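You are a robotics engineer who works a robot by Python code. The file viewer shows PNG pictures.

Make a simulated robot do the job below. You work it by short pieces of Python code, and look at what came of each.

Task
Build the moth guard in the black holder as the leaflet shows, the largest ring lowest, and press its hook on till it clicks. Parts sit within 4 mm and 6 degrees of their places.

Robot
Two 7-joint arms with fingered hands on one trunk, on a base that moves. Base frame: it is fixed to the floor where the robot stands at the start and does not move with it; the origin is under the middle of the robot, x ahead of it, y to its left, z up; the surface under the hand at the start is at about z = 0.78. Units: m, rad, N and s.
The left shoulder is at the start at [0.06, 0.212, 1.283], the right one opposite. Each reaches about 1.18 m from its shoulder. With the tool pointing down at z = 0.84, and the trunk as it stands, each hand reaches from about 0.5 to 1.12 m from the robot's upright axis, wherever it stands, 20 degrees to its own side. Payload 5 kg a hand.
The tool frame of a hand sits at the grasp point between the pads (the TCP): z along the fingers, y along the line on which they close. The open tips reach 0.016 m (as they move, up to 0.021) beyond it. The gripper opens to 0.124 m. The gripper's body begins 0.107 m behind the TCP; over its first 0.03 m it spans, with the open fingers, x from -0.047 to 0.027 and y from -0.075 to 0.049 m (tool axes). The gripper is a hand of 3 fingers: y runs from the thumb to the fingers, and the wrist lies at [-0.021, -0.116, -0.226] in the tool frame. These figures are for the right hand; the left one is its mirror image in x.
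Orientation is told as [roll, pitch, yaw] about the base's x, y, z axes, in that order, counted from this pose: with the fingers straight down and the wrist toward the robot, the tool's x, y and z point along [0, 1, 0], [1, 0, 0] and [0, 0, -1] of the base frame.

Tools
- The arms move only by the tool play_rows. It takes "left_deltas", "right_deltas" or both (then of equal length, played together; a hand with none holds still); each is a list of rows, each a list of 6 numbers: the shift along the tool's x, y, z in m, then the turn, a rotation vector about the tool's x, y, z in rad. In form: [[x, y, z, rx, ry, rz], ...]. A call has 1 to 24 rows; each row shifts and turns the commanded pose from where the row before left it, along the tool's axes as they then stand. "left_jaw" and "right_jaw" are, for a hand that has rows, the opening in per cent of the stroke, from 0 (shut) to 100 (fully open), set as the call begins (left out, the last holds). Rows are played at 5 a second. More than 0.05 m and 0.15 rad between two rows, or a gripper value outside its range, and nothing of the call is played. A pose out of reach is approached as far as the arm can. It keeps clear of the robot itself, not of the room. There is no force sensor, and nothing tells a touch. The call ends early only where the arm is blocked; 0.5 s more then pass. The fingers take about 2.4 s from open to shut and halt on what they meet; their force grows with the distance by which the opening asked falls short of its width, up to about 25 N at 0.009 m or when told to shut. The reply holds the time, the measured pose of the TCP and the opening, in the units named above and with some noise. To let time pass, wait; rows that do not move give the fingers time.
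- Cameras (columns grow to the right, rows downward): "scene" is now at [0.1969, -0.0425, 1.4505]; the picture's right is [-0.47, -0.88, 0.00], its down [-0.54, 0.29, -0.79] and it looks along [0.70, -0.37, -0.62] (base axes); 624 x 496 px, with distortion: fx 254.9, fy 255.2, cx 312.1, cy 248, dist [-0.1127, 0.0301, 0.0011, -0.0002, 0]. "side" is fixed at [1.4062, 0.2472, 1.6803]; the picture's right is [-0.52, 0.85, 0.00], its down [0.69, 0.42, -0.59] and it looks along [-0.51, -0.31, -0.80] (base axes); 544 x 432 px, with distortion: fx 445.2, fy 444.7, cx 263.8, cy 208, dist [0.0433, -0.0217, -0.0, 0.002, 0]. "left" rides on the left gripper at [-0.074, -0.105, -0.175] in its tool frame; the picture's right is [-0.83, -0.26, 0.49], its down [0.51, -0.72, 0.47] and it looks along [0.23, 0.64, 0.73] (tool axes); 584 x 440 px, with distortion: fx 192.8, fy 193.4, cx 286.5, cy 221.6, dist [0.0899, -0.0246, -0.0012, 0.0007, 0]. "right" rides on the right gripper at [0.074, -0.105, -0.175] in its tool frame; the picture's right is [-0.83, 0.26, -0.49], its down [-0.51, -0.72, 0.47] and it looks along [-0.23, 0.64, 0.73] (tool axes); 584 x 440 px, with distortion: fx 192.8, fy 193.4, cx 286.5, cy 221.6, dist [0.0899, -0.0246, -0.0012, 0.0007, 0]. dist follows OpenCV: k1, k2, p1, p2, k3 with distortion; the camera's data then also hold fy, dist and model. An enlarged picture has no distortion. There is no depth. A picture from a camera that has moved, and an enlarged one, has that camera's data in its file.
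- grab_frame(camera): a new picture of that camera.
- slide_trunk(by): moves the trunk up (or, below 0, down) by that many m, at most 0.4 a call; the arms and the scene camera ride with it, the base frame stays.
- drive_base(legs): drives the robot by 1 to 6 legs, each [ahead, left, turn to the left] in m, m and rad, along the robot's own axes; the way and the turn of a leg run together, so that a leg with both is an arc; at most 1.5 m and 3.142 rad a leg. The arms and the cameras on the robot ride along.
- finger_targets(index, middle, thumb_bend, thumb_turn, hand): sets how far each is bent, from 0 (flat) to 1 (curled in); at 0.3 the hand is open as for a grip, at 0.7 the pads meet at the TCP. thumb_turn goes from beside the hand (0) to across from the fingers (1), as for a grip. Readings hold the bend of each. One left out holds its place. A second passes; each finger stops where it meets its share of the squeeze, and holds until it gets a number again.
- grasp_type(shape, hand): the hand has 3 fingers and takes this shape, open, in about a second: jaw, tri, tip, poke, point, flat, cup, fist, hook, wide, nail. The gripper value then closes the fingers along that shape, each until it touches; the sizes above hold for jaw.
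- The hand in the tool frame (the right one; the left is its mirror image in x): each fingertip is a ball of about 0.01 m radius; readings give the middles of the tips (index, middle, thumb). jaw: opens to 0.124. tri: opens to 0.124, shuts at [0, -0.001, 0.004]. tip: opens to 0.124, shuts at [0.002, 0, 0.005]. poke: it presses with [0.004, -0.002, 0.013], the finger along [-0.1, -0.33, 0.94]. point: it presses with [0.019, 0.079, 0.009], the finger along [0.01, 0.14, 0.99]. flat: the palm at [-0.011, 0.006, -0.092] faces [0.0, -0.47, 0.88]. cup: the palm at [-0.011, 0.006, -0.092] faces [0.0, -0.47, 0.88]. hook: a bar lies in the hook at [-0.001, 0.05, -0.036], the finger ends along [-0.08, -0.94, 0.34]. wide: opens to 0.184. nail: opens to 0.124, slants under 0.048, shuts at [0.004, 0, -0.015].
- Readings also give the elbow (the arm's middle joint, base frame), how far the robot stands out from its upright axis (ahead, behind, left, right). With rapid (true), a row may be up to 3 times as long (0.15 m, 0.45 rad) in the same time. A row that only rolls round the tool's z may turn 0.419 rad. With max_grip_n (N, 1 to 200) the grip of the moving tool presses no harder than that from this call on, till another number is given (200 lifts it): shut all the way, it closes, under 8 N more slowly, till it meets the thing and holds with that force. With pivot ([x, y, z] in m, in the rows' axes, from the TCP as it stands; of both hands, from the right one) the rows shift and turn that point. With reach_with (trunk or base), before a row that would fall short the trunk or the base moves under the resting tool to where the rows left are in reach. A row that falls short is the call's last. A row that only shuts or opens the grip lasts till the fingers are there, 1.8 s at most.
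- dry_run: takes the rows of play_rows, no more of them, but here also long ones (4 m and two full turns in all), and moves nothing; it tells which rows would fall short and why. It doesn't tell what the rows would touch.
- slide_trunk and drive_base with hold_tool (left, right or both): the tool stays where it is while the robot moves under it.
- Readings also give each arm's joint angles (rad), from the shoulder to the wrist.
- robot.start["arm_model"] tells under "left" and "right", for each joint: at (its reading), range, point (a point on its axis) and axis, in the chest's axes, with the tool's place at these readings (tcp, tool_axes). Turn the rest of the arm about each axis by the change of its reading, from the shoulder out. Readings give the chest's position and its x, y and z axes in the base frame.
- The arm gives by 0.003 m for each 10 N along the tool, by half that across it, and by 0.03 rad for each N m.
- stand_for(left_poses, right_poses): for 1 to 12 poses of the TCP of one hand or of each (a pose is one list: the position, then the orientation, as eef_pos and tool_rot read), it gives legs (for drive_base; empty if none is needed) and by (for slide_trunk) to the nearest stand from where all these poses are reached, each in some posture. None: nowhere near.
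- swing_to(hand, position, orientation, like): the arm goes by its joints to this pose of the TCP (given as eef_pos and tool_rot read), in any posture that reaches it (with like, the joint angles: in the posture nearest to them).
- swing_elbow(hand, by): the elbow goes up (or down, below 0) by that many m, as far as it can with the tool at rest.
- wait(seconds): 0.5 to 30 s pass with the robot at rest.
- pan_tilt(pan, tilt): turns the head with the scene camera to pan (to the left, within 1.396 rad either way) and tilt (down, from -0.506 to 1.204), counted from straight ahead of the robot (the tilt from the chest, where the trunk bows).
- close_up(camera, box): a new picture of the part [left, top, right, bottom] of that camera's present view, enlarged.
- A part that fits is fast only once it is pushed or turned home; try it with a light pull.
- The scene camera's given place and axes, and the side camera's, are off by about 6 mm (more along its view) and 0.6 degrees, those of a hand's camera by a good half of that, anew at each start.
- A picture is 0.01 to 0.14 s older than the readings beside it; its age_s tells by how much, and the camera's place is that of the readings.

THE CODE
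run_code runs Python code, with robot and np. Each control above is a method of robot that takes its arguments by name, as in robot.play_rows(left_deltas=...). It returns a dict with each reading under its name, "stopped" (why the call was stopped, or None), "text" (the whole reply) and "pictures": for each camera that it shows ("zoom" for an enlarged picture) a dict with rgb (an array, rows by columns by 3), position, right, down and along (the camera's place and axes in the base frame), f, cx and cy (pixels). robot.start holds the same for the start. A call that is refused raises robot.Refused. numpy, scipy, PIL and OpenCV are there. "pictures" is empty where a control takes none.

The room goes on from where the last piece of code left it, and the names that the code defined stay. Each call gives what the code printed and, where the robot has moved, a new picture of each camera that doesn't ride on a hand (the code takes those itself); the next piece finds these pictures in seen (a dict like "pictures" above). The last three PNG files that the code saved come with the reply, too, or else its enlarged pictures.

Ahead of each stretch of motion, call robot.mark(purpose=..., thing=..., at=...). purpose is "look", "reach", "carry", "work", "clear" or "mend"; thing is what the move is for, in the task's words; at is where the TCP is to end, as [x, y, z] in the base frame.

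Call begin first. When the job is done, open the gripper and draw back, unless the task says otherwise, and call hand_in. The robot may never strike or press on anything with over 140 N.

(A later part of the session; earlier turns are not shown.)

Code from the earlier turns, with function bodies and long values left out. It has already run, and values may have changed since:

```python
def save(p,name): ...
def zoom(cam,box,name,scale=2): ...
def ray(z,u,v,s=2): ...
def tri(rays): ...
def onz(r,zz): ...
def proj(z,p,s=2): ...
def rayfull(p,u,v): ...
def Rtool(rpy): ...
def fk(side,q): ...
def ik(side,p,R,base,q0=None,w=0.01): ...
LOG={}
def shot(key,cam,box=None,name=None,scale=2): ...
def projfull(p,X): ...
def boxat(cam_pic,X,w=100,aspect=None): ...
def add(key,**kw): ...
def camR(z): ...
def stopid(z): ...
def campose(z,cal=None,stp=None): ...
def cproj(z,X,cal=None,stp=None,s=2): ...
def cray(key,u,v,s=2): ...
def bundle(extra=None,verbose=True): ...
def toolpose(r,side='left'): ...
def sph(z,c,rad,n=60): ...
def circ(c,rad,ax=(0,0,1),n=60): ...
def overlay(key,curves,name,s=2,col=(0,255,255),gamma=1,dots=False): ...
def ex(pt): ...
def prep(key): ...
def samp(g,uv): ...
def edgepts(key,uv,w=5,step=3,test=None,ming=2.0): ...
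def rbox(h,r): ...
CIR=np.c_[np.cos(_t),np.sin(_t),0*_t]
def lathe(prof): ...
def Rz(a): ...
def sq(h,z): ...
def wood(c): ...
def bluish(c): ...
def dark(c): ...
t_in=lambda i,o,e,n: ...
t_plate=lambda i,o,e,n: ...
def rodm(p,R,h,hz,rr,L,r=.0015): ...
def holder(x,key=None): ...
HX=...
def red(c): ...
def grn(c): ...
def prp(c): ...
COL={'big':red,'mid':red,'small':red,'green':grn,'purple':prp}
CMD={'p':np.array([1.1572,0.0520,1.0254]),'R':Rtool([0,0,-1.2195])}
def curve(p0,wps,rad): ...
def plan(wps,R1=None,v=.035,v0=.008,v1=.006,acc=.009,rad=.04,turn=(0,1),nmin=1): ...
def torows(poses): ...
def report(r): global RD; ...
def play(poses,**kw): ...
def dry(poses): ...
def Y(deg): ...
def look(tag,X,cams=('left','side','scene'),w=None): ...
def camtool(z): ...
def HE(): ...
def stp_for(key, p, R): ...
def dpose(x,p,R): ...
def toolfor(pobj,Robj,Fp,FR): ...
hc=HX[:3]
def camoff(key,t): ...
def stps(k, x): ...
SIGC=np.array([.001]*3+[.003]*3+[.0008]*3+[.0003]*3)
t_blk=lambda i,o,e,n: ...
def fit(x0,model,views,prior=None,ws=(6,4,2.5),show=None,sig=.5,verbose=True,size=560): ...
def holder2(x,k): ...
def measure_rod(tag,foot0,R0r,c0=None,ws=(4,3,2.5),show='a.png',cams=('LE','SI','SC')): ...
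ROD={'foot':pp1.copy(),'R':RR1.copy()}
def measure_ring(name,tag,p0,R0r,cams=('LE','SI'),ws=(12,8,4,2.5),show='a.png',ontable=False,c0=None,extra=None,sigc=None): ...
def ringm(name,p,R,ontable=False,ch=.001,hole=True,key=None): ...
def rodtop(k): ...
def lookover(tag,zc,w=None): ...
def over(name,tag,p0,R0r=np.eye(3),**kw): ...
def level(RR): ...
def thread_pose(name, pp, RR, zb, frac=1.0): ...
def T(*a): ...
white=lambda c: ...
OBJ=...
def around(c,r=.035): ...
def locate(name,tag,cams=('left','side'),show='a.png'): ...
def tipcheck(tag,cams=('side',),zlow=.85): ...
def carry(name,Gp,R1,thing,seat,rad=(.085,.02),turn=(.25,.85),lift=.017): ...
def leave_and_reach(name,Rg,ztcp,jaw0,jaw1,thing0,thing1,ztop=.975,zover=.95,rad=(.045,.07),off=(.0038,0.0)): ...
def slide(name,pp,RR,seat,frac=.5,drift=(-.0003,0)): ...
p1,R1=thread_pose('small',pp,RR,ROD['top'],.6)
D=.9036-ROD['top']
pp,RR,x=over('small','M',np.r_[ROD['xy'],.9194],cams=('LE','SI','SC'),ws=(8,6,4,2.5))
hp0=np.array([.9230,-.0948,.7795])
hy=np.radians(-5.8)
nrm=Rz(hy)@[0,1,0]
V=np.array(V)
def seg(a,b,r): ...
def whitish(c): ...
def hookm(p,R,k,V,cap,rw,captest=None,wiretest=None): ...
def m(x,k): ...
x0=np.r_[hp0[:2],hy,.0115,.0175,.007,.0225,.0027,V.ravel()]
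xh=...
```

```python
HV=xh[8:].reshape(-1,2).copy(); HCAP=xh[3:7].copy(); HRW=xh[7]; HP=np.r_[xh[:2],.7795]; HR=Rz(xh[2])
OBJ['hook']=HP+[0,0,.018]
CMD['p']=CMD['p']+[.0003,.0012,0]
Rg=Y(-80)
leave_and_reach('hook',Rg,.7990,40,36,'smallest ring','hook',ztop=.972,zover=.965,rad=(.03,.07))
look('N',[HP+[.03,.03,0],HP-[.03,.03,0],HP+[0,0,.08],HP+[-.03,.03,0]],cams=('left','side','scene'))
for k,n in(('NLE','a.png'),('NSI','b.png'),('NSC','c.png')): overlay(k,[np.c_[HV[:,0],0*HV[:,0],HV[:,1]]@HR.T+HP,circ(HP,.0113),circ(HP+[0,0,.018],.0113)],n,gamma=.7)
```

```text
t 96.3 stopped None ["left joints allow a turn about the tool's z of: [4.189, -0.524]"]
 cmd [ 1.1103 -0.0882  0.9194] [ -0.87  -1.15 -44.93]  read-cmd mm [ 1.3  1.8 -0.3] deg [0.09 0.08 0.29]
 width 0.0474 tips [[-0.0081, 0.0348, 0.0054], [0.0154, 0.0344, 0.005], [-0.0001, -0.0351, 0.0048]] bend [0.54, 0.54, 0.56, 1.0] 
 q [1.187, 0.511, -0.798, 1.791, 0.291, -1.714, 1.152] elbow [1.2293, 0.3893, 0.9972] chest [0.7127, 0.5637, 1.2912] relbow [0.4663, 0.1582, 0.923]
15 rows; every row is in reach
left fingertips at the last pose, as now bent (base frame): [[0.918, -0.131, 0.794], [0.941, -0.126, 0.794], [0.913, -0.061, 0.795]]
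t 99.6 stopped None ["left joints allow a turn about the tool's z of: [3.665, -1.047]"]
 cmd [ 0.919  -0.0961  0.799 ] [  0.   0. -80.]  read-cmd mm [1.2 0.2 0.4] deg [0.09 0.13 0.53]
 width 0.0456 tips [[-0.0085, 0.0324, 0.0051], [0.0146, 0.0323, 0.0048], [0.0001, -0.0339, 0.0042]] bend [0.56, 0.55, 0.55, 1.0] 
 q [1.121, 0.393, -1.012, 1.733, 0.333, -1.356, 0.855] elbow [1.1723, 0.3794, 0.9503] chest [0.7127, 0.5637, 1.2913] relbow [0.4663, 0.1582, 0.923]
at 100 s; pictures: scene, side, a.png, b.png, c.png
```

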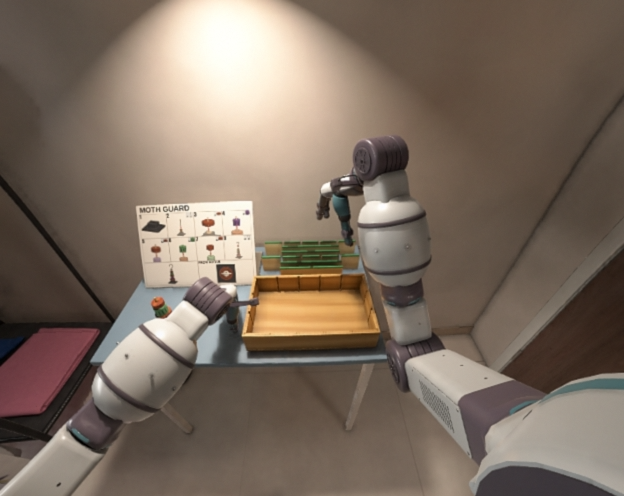

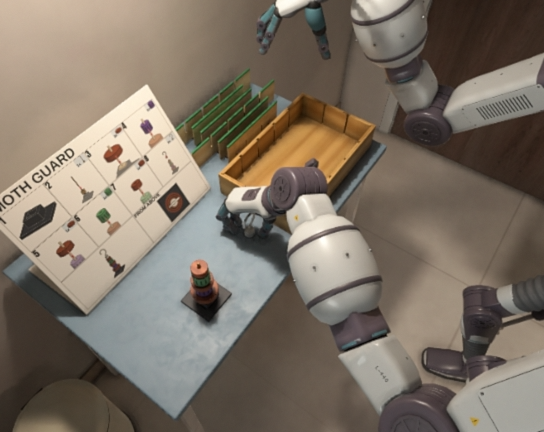

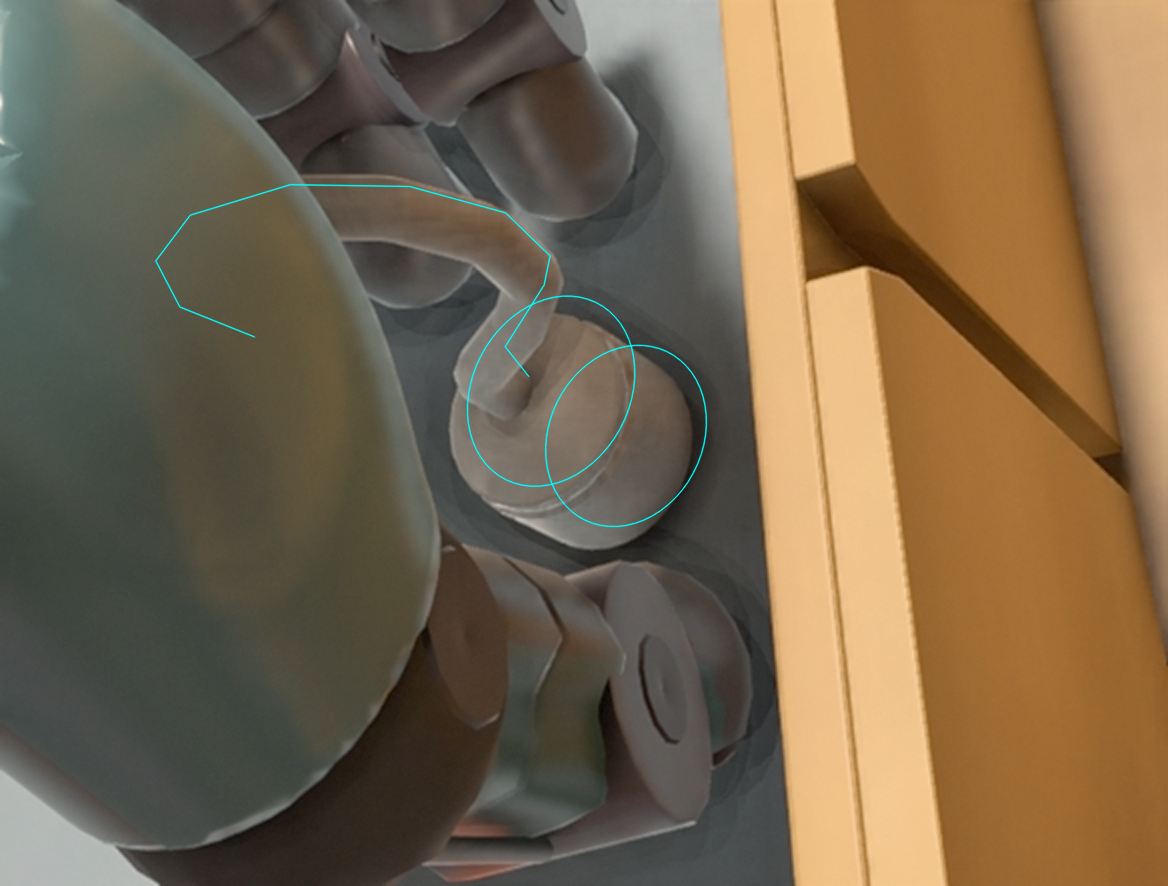

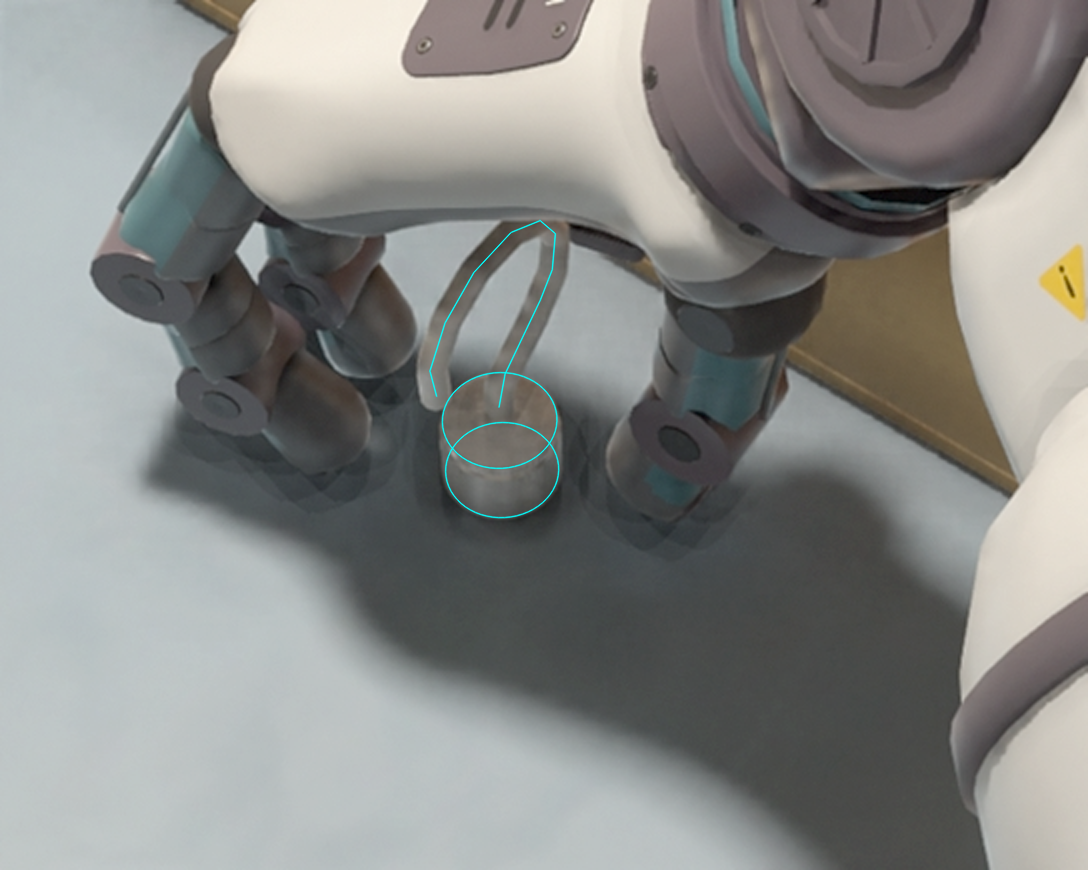

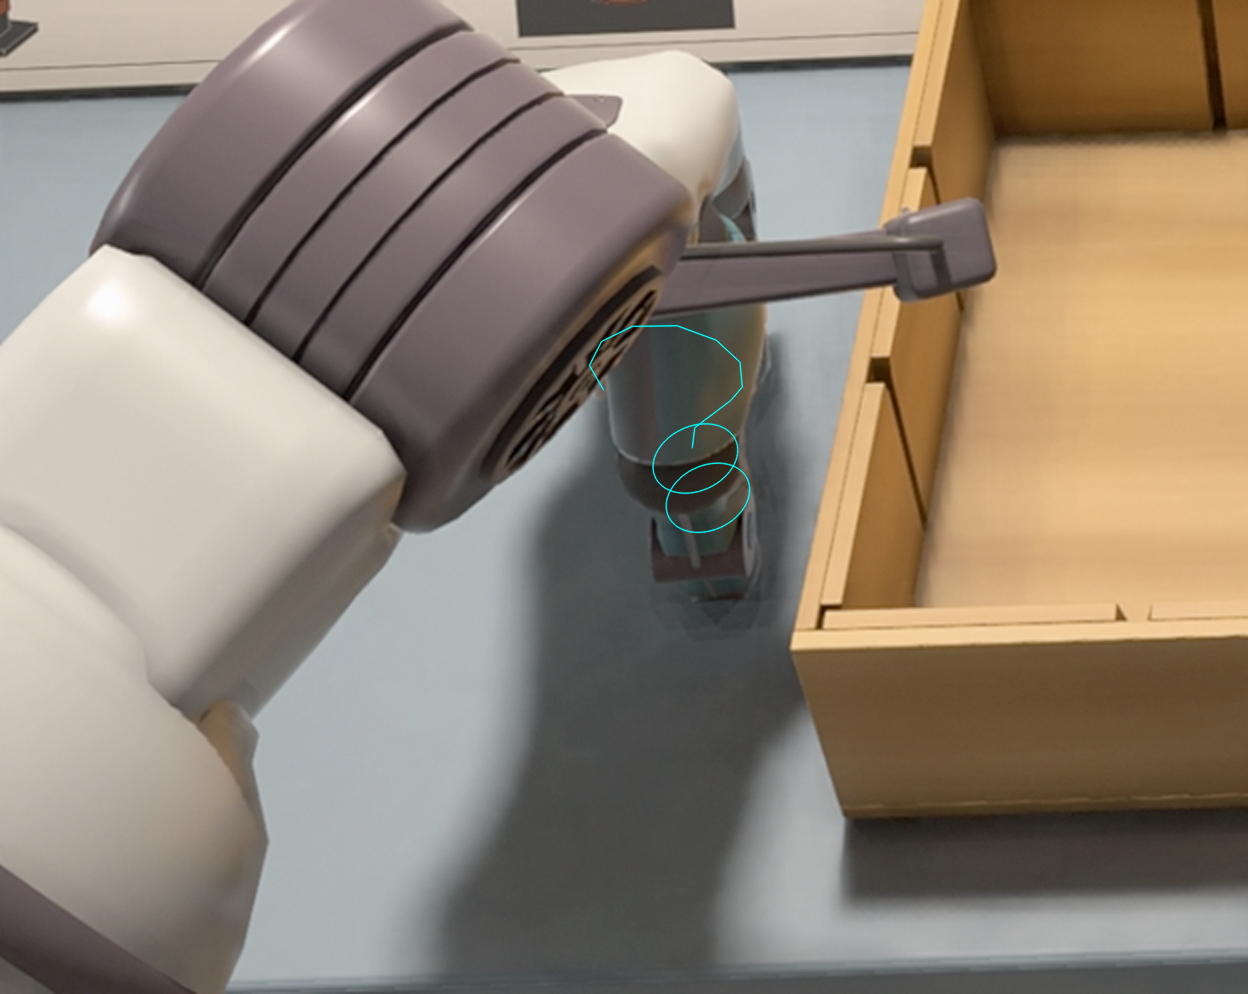

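```python
anyedge=lambda i,o,e,n:(np.linalg.norm(i-o,axis=1)>12)&(i.mean(1)>o.mean(1))
def m(x,k): return hookm(HP,HR,k,HV,[x[12],.0175,.0065,.022],HRW,captest=anyedge,wiretest=lambda i,o:(np.linalg.norm(i-o,axis=1)>12)&whitish(i)),stps(k,x[:12])
x0=np.r_[np.zeros(12),.0116]
x=fit(x0,m,['NLE','NSI'],prior=lambda x:(x-x0)/np.r_[SIGC,.002]*3,ws=(12,8,5,3),show='a.png'); print((x*1000).round(1))
pt_,Rt_=dpose(x,CMD['p'],CMD['R']); print('cap bottom in tool',Rt_.T@(HP-pt_)); xN=x.copy()
tips=[pt_+Rt_@np.array(t) for t in RD['left_fingertips']]
overlay('NSI',[sph(LOG['NSI'],t,.01) for t in tips],'c.png',gamma=.7,dots=True)
print(tipcheck('O',cams=('side','scene')))
```

```text
n 376 med res px 0.4531366165294344
[ 0.4 -1.4  1.   1.8  3.7  3.1  0.  -0.   0.  -0.1 -0.1  0.1 11.8]
cap bottom in tool [ 0.0038 -0.0013  0.0204]
n 101 med res px 0.08101160258013351
tip shift mm [-0.09  0.05] [-0.  -0.  -0.   0.  -0.   0.  -0.  -0.2  0.2  0.1  0.1 -0.1]
[-0.0001  0.    ]
at 100 s; pictures: a.png, c.png, b.png
```

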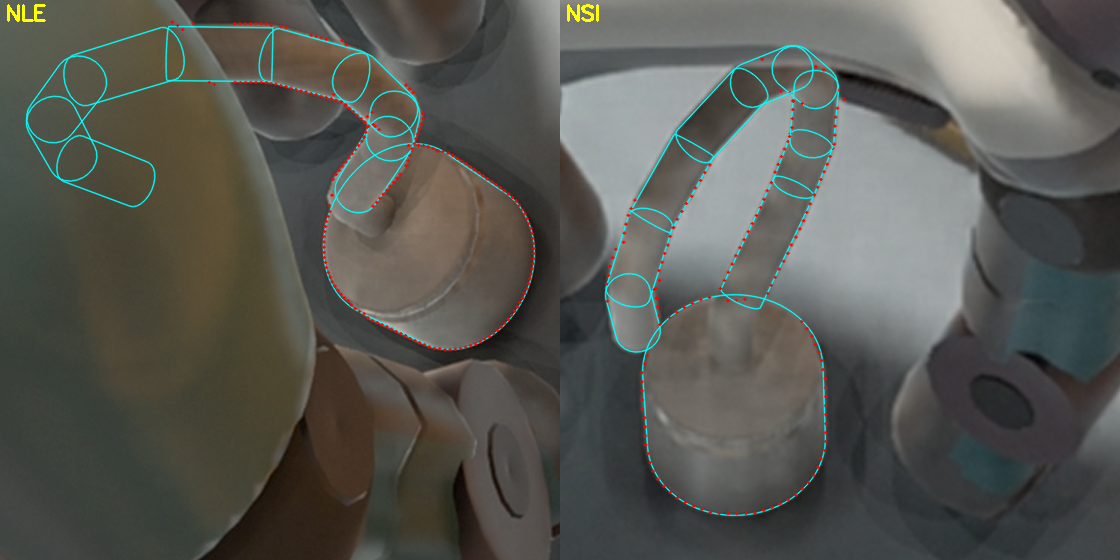

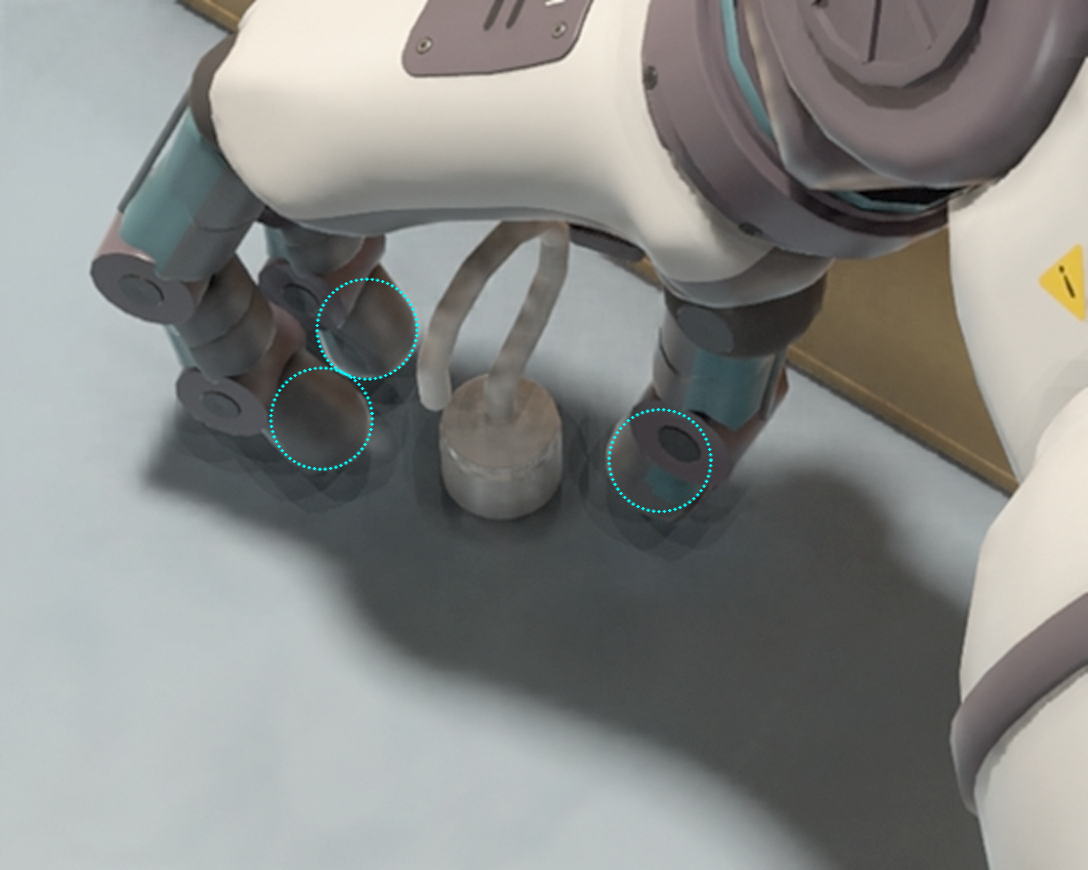

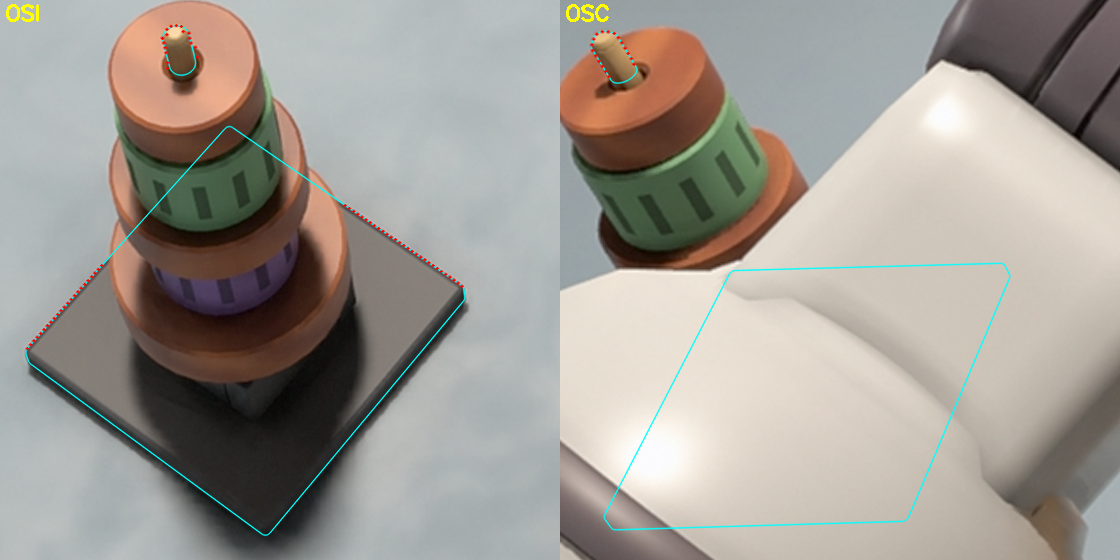

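```python
HCAP=[.0118,.0175,.0065,.022]; ROD['xy']=np.array([1.11405,-.08497])
CMD['p']=pt_+[0,.0004,-.0002]
p1=np.r_[CMD['p'][:2],.7975]+Rg@[0,-.0002,0]
play([(p1,Rg)]*8,left_jaw=0,max_grip_n=7.5)
def measure_hook(tag,p0,R0h,cams=('LE','SI'),ws=(12,8,5,3),show='a.png',extra=None,sigc=None,c0=None,wt=None,ct=None):
    sigc=SIGC if sigc is None else sigc
    def m(x,k):
        pp,RR=dpose(x,p0,R0h)
        mm=hookm(pp,RR,k,HV,HCAP,HRW,captest=ct or (lambda i,o,e,n:(np.linalg.norm(i-o,axis=1)>12)&(i.mean(1)>o.mean(1))),wiretest=wt or (lambda i,o:(np.linalg.norm(i-o,axis=1)>12)&whitish(i)))
        if extra: mm.update(extra(k))
        return mm,stps(k,x[6:])
    x0=np.zeros(18)
    if c0 is not None: x0[6:]=c0
    x=fit(x0,m,[tag+c for c in cams],prior=lambda x:x/np.r_[[.005]*3,[.1,.1,.2],sigc]*3,ws=ws,show=show)
    pp,RR=dpose(x,p0,R0h); pt_,Rt_=dpose(x[6:],CMD['p'],CMD['R'])
    print('cams',(x[6:]*1000).round(1)); print('cap bottom',pp,'axis deg',np.degrees(RR[:2,2]).round(2),'yaw',np.degrees(np.arctan2(RR[1,0],RR[0,0])).round(2),'in tool',Rt_.T@(pp-pt_),Rt_.T@RR[:,2])
    return pp,RR,x
look('P',[HP+[.03,.03,0],HP-[.03,.03,0],HP+[0,0,.08],HP+[-.03,.03,0]],cams=('left','side'))
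pp,RR,x=measure_hook('P',HP,HR,sigc=SIGC*.5)
overlay('PLE',[],'b.png',gamma=.7); overlay('PSI',[],'c.png',gamma=.7);
```

```text
t 101.7 stopped None ["left joints allow a turn about the tool's z of: [3.665, -1.047]"]
 cmd [ 0.9193 -0.0969  0.7975] [  0.   0. -80.]  read-cmd mm [1.6 2.5 0.8] deg [-0.02  0.11  0.53]
 width 0.0139 tips [[-0.0095, 0.0156, 0.005], [0.0159, 0.0157, 0.0048], [-0.0009, -0.0195, 0.0045]] bend [0.65, 0.66, 0.65, 1.0] 
 q [1.117, 0.393, -1.012, 1.731, 0.33, -1.353, 0.855] elbow [1.1724, 0.3773, 0.9513] chest [0.7126, 0.5637, 1.2913] relbow [0.4663, 0.1582, 0.923]
n 280 med res px 0.4503231854036045
cams [ 0.1 -0.2  0.   0.4  0.  -0.   0.   0.  -0.  -0.   0.  -0. ]
cap bottom [ 0.9229 -0.0963  0.78  ] axis deg [ 0.37 -1.14] yaw 0.29 in tool [ 0.0036 -0.0002  0.0176] [ 0.0029  0.0203 -0.9998]
at 102 s; pictures: scene, side, a.png, b.png, c.png
```

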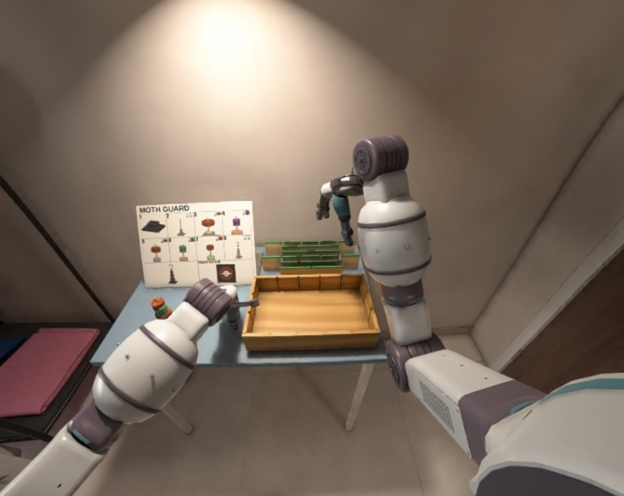

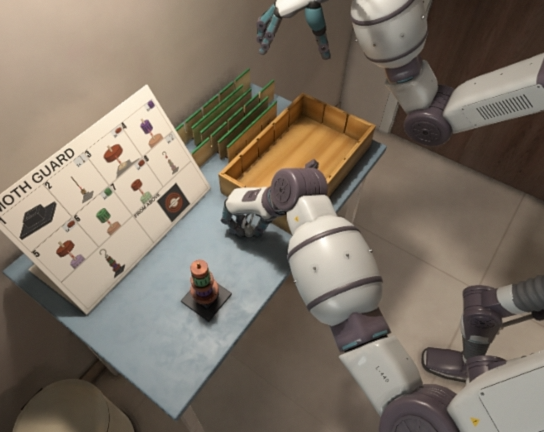

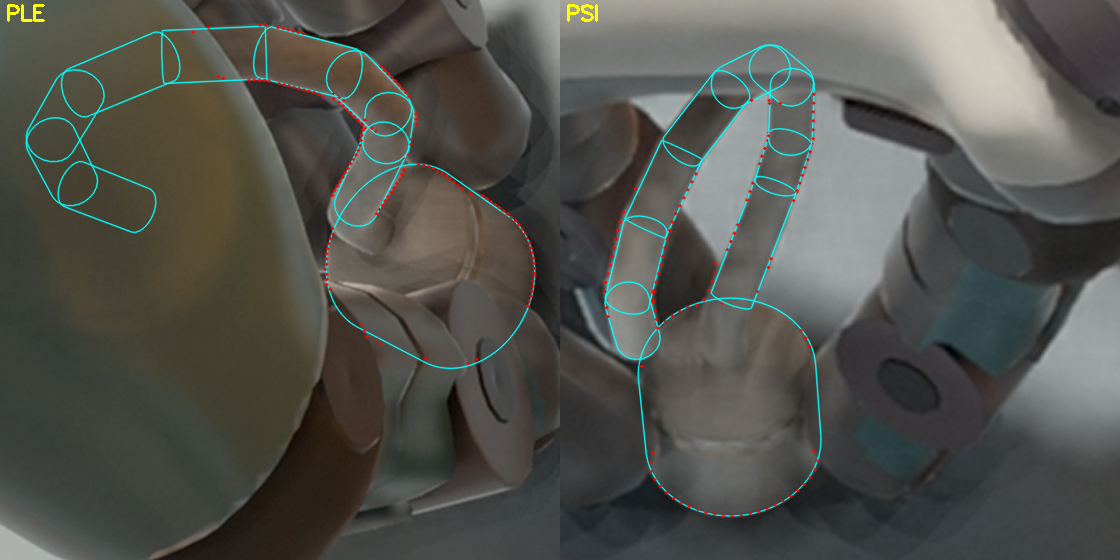

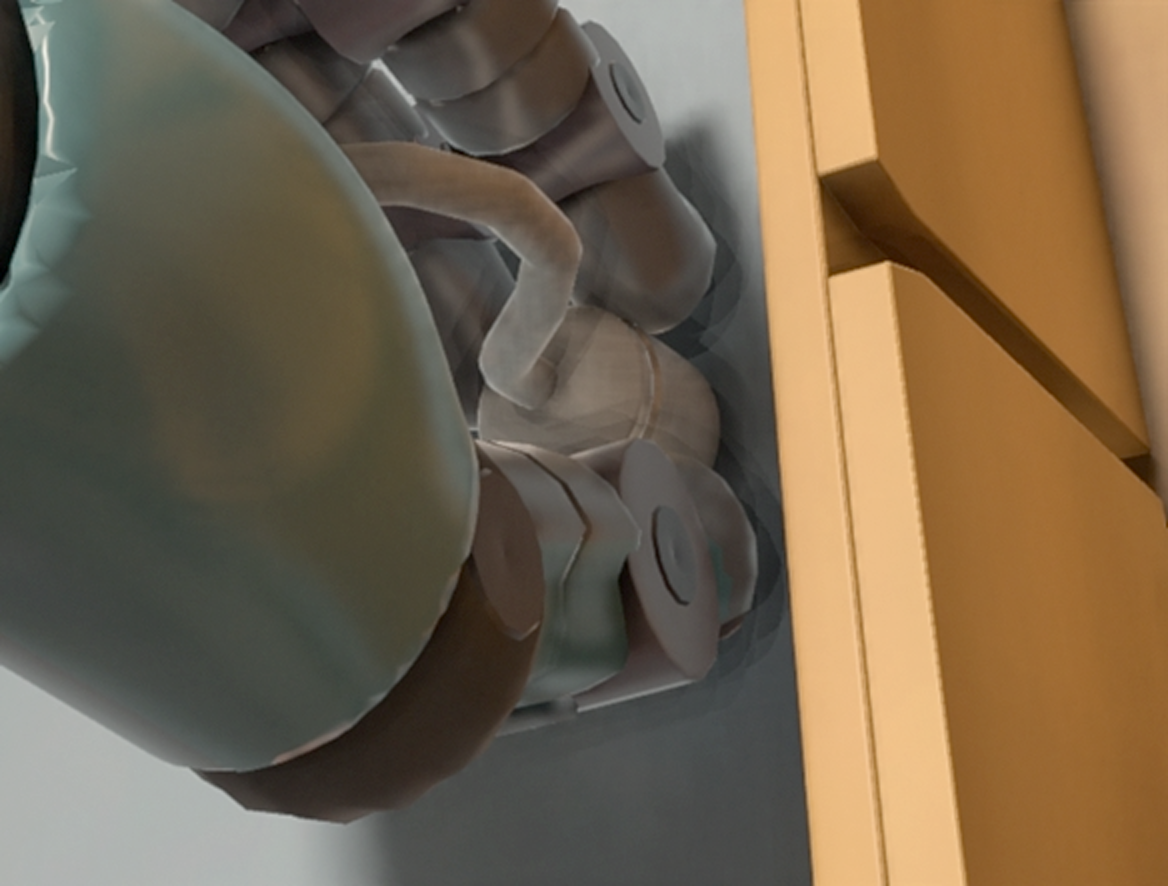

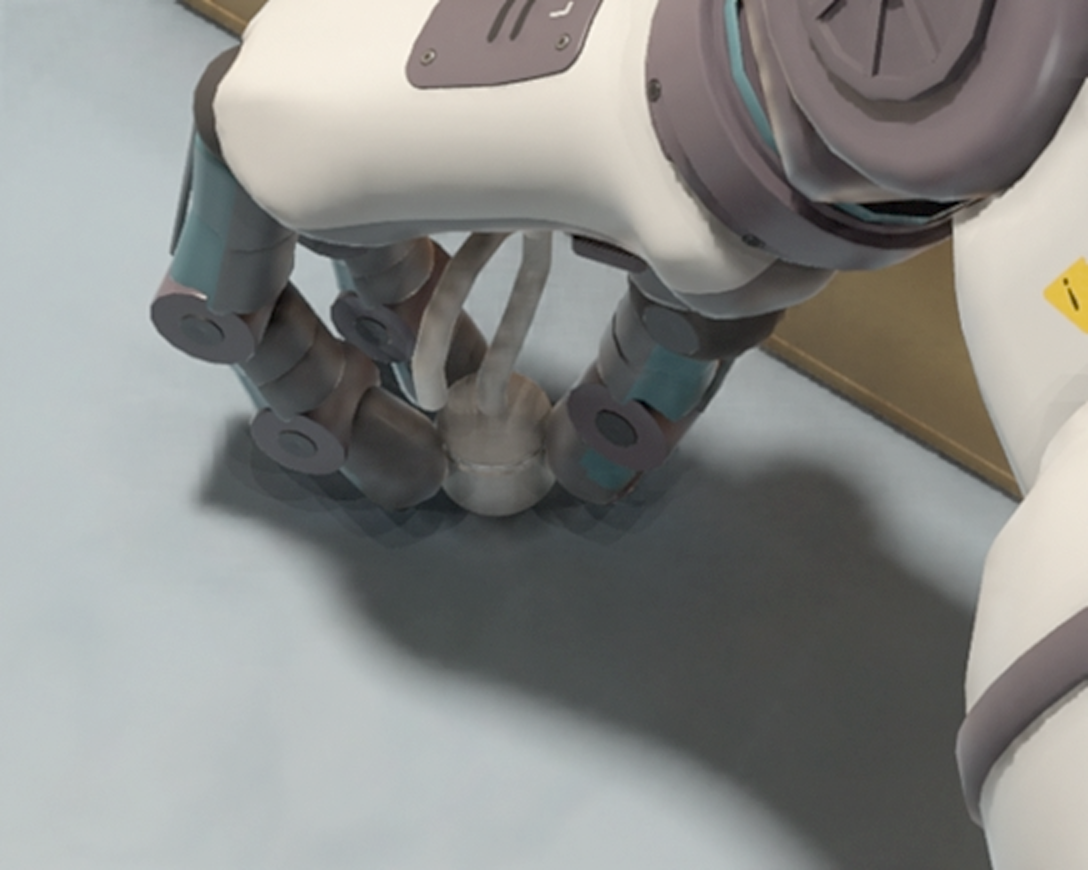

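```python
play([(CMD['p'].copy(),CMD['R'].copy())]*3,left_jaw=0,max_grip_n=18)
look('Q',[HP+[.03,.03,0],HP-[.03,.03,0],HP+[0,0,.08],HP+[-.03,.03,0]],cams=('left','side'))
pp,RR,x=measure_hook('Q',pp,RR,sigc=SIGC*.5)
overlay('QLE',[],'b.png',gamma=.7);
```

```text
t 102.4 stopped None ["left joints allow a turn about the tool's z of: [3.665, -1.047]"]
 cmd [ 0.9193 -0.0969  0.7975] [  0.   0. -80.]  read-cmd mm [1.7 2.5 0.6] deg [-0.02  0.11  0.53]
 width 0.0147 tips [[-0.0088, 0.0157, 0.0049], [0.0159, 0.0157, 0.0048], [-0.0005, -0.0179, 0.003]] bend [0.66, 0.66, 0.65, 1.0] 
 q [1.117, 0.393, -1.012, 1.731, 0.33, -1.353, 0.855] elbow [1.1724, 0.3773, 0.9513] chest [0.7127, 0.5637, 1.2913] relbow [0.4663, 0.1582, 0.923]
n 277 med res px 0.5525413468494662
cams [ 0.2 -0.4 -0.  -0.  -0.   0.1 -0.  -0.  -0.  -0.   0.   0. ]
cap bottom [ 0.9231 -0.0963  0.7803] axis deg [ 1.14 -1.73] yaw 1.75 in tool [ 0.0037 -0.0004  0.0171] [ 0.0144  0.0331 -0.9993]
at 102 s; pictures: scene, side, a.png, b.png
```

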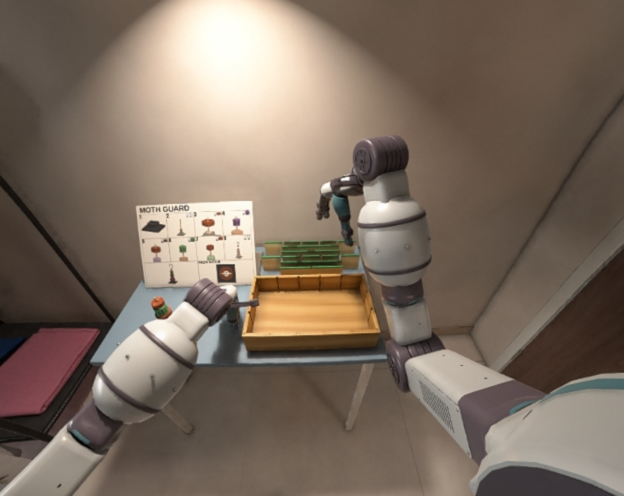

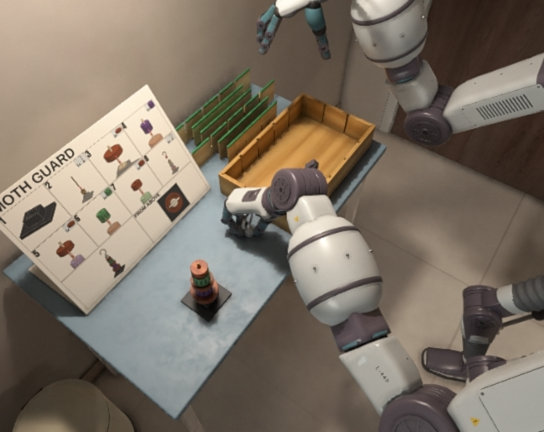

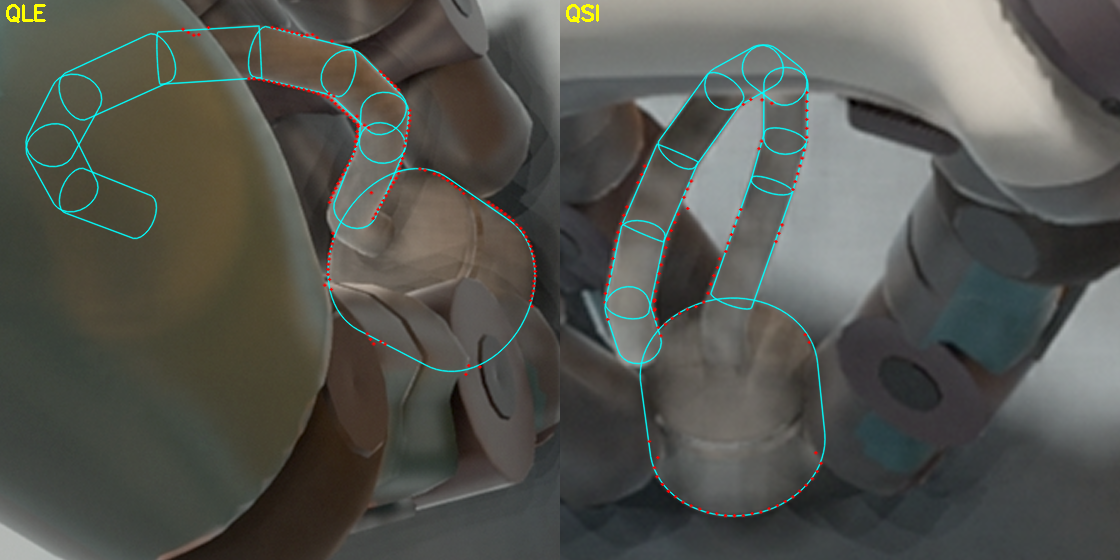

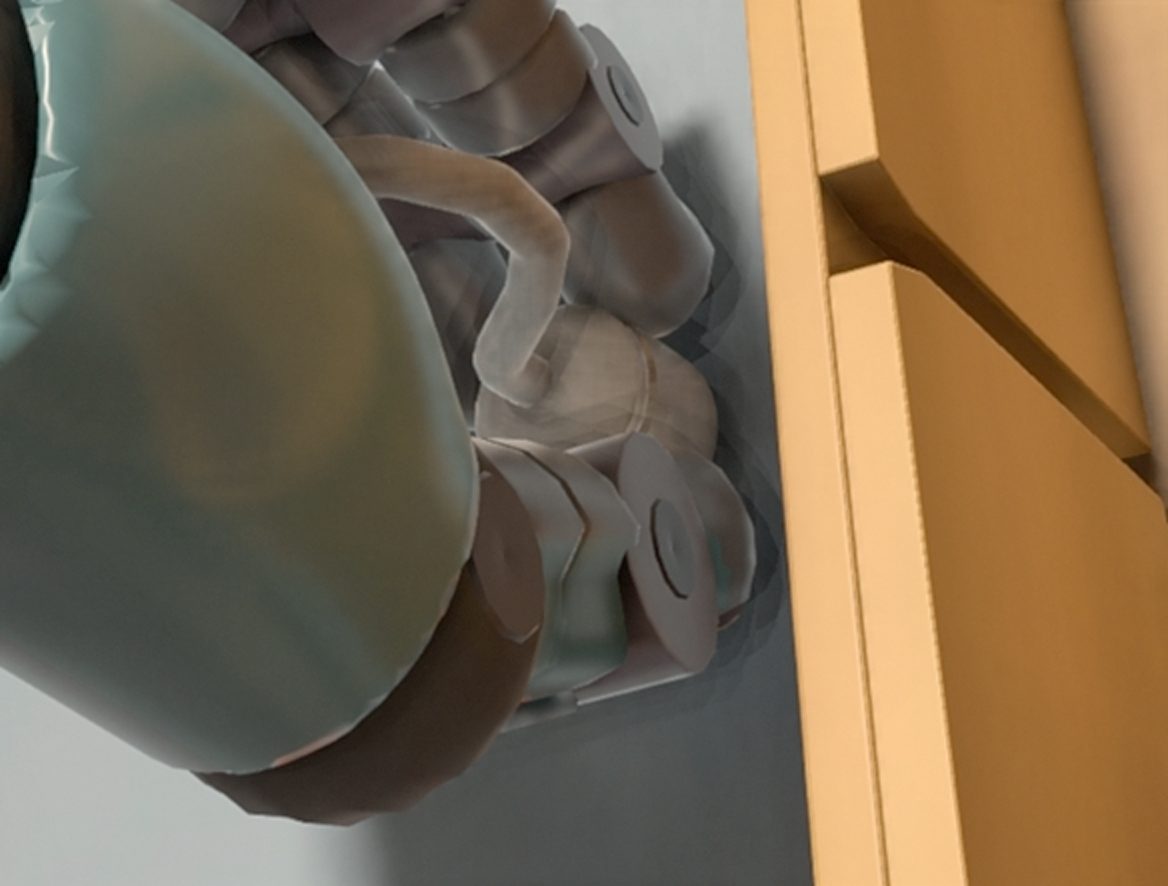

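```python
CMD['p']=CMD['p']+[.0004,0,0]
Fp=CMD['R'].T@(pp-CMD['p']); FR=CMD['R'].T@RR
tp,tR=toolfor(np.r_[ROD['xy'],ROD['top']+.006],Rz(HX[3]),Fp,FR); zt=tp[2]+.016
ps=plan([np.r_[CMD['p'][:2],zt],np.r_[tp[:2],zt],tp],tR,v=.03,v0=.005,acc=.007,v1=.003,rad=[.075,.02],turn=(.3,.85)); dry(ps)
robot.mark(purpose='carry',thing='hook onto the rod',at=(tp-[0,0,.012]).tolist())
play(ps)
def lookhook(tag,zb):
    c=np.r_[ROD['xy'],zb]
    look(tag,[c+[0,0,.07],c+[.02,.02,0],c-[.02,.02,0],hc+[.02,.02,0],hc+[-.03,.03,-.02],hc+[-.03,-.03,-.02]])
    look(tag+'z',[c+[0,0,.045],c-[0,0,.025]],w=60)
lookhook('R',.941)
for k,n in(('RLE','a.png'),('RSI','b.png'),('RSC','c.png')): overlay(k,[[np.r_[ROD['xy'],ROD['top']]]],n,gamma=.7)
```

```text
16 rows; every row is in reach
left fingertips at the last pose, as now bent (base frame): [[1.103, -0.099, 0.953], [1.127, -0.098, 0.953], [1.108, -0.065, 0.954]]
t 106.1 stopped None ["left joints allow a turn about the tool's z of: [3.491, -2.269]"]
 cmd [ 1.1103 -0.0846  0.958 ] [  0.82  -1.9  -86.35]  read-cmd mm [ 0.4  1.2 -0.7] deg [0.17 0.15 0.4 ]
 width 0.0141 tips [[-0.0084, 0.0145, 0.0044], [0.0155, 0.0151, 0.0049], [-0.0005, -0.0179, 0.003]] bend [0.68, 0.66, 0.65, 1.0] 
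 q [1.237, 0.672, -0.789, 1.822, 0.717, -1.347, 0.522] elbow [1.2838, 0.4267, 1.0396] chest [0.7122, 0.5623, 1.291] relbow [0.47, 0.1581, 0.9191]
at 106 s; pictures: scene, side, a.png, b.png, c.png
```

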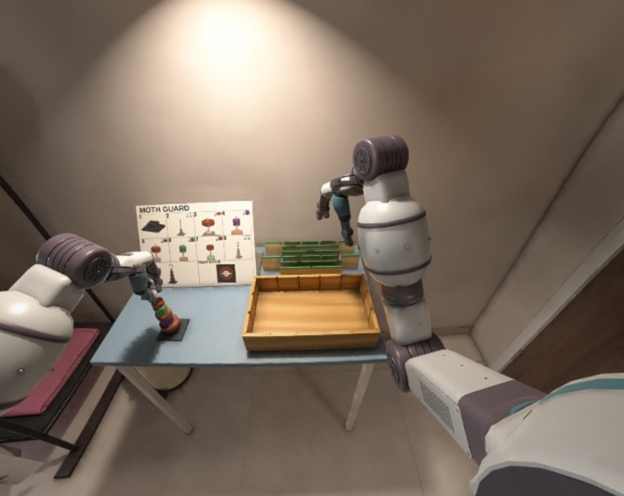

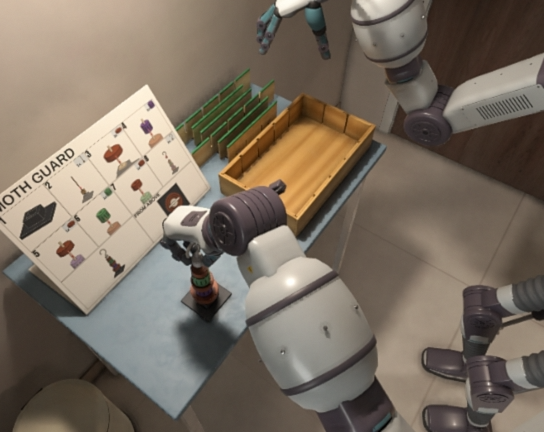

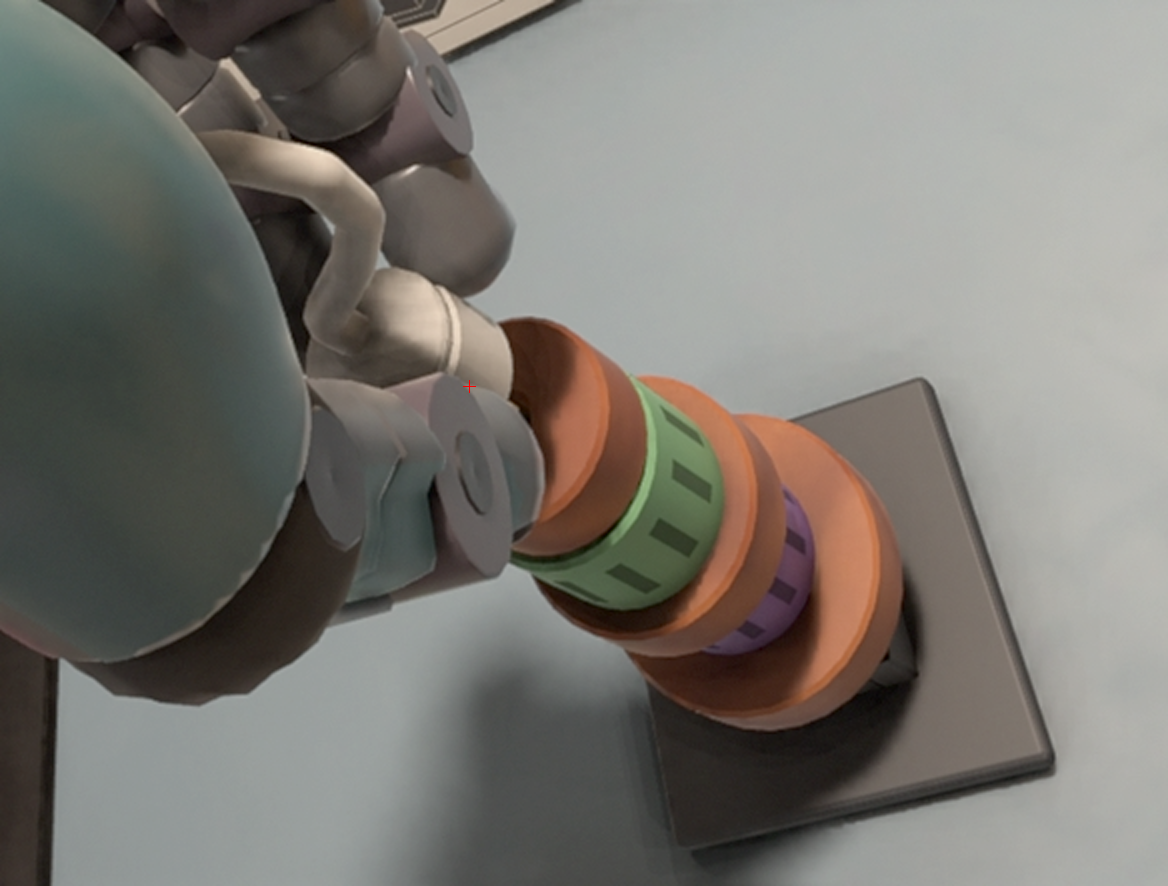

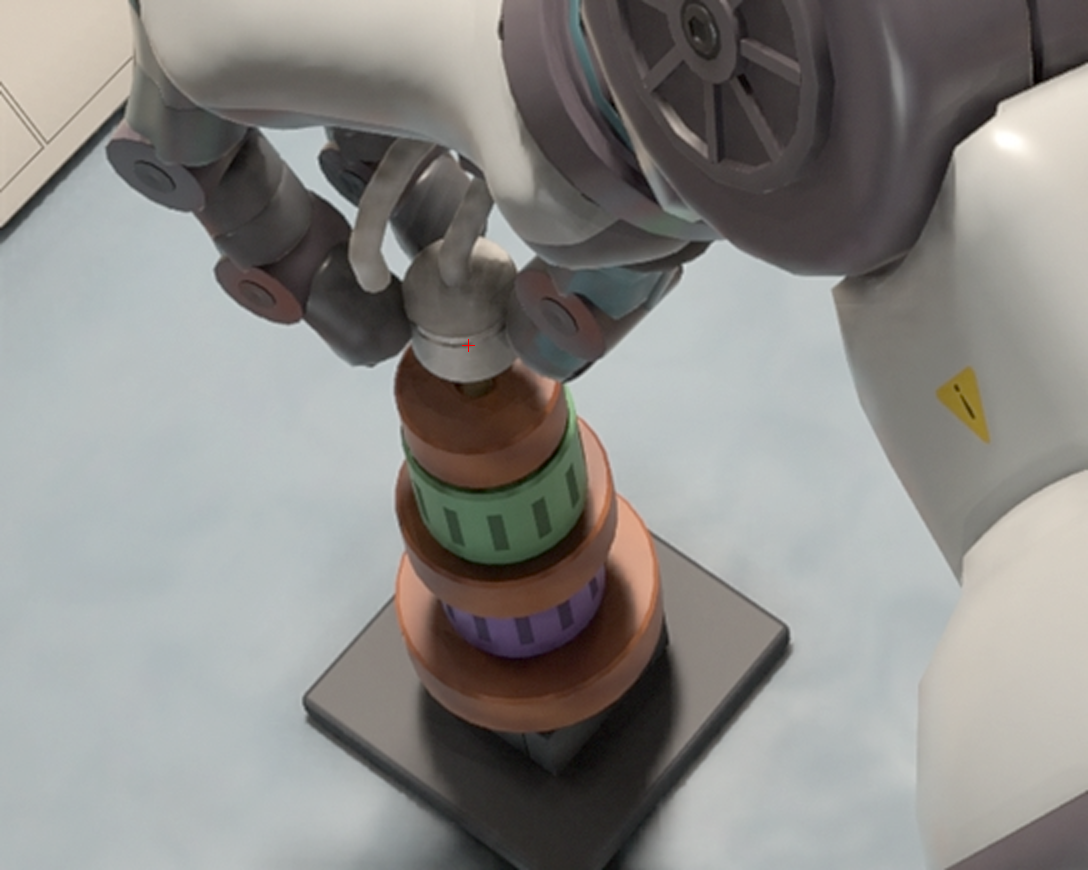

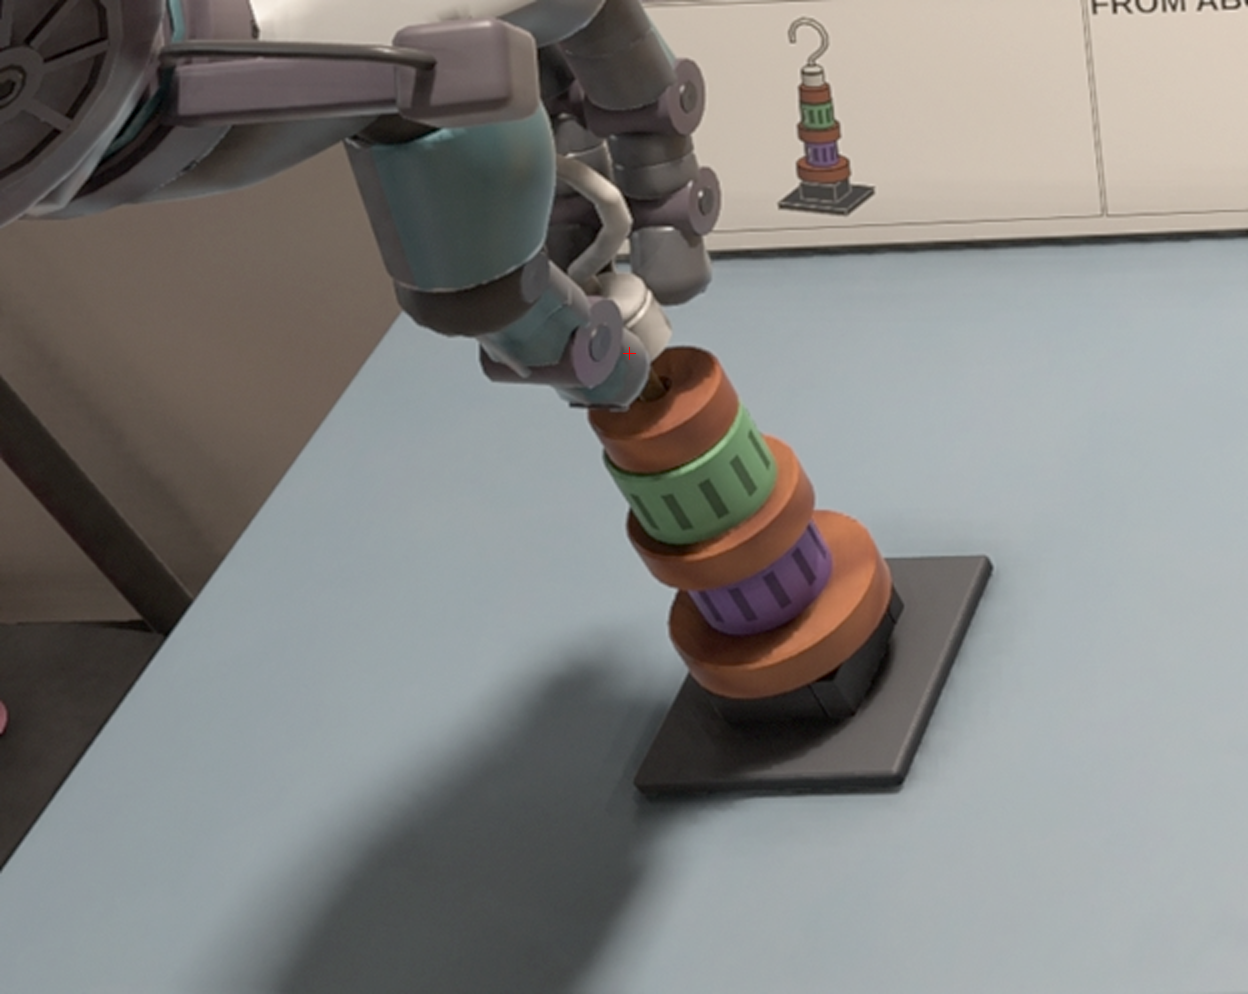

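```python
STK=[('big',.8270),('purple',.8568),('mid',.8727),('green',.9027),('small',.9186)]
def stackm(k,d,dz=0):
    mm={'plate':holder(HX,k)['plate']}
    for j,(n,z) in enumerate(STK):
        col=COL[n]; c=np.r_[ROD['xy'],z+dz]+d[3*j:3*j+3]
        mm[n]=(ringm(n,c,np.eye(3))['sil'][0],(lambda col:lambda i,o,e,nn:col(i)&~col(o)&(np.linalg.norm(i-o,axis=1)>25))(col))
    return mm
def capw(c): return (c[:,0]>=c[:,2]-3)&(c[:,0]<1.42*c[:,2]+6)&(c.mean(1)>75)
def measure_all(tag,p0,R0h,cams=('LE','SI','SC'),ws=(8,6,4,2.5),show='a.png',dz=0,sz=.0003,hook=True):
    def m(x,k):
        pp,RR=dpose(x,p0,R0h)
        mm=hookm(pp,RR,k,HV,HCAP,HRW,captest=lambda i,o,e,n:capw(i)&(np.linalg.norm(i-o,axis=1)>18)&((i.mean(1)>o.mean(1))|bluish(o)),wiretest=lambda i,o:(np.linalg.norm(i-o,axis=1)>15)&capw(i)&((i.mean(1)>o.mean(1))|bluish(o))) if hook else {}
        mm.update(stackm(k,x[18:33],dz+x[33])); return mm,stps(k,x[6:18])
    x=fit(np.zeros(34),m,[tag+c for c in cams],prior=lambda x:x/np.r_[[.005]*3,[.1,.1,.2],SIGC,[.0005,.0005,.0003]*5,sz]*3,ws=ws,show=show,size=640)
    pp,RR=dpose(x,p0,R0h); pt_,Rt_=dpose(x[6:],CMD['p'],CMD['R'])
    print('cams',(x[6:18]*1000).round(1)); print('stack',(x[18:33]*1000).round(1),'dz',round((x[33]+dz)*1000,2))
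    print('cap bottom - rod tip',((pp-np.r_[ROD['xy'],ROD['top']])*1000).round(2),'axis deg',np.degrees(RR[:2,2]).round(2),'yaw',np.degrees(np.arctan2(RR[1,0],RR[0,0])).round(2),'in tool',Rt_.T@(pp-pt_),Rt_.T@RR[:,2])
    return pp,RR,x
pp,RR,x=measure_all('R',np.r_[ROD['xy'],ROD['top']+.006],Rz(HX[3]),ws=(12,8,6,4,2.5))
```

```text
n 1147 med res px 0.26060601590739907
cams [-1.9  1.2 -0.2  3.3  1.2 -0.7 -0.5  0.1  0.6  0.2  0.3 -0.1]
stack [-0.3 -0.4 -0.2  0.4 -0.5  0.   0.2 -0.   0.1  0.3  0.4  0.1 -0.6 -0.4  0.1] dz 0.09
cap bottom - rod tip [-0.84  0.95  4.3 ] axis deg [0.44 0.25] yaw -3.92 in tool [0.0045 0.0003 0.0187] [ 0.0213  0.026  -0.9994]
at 106 s; pictures: a.png
```

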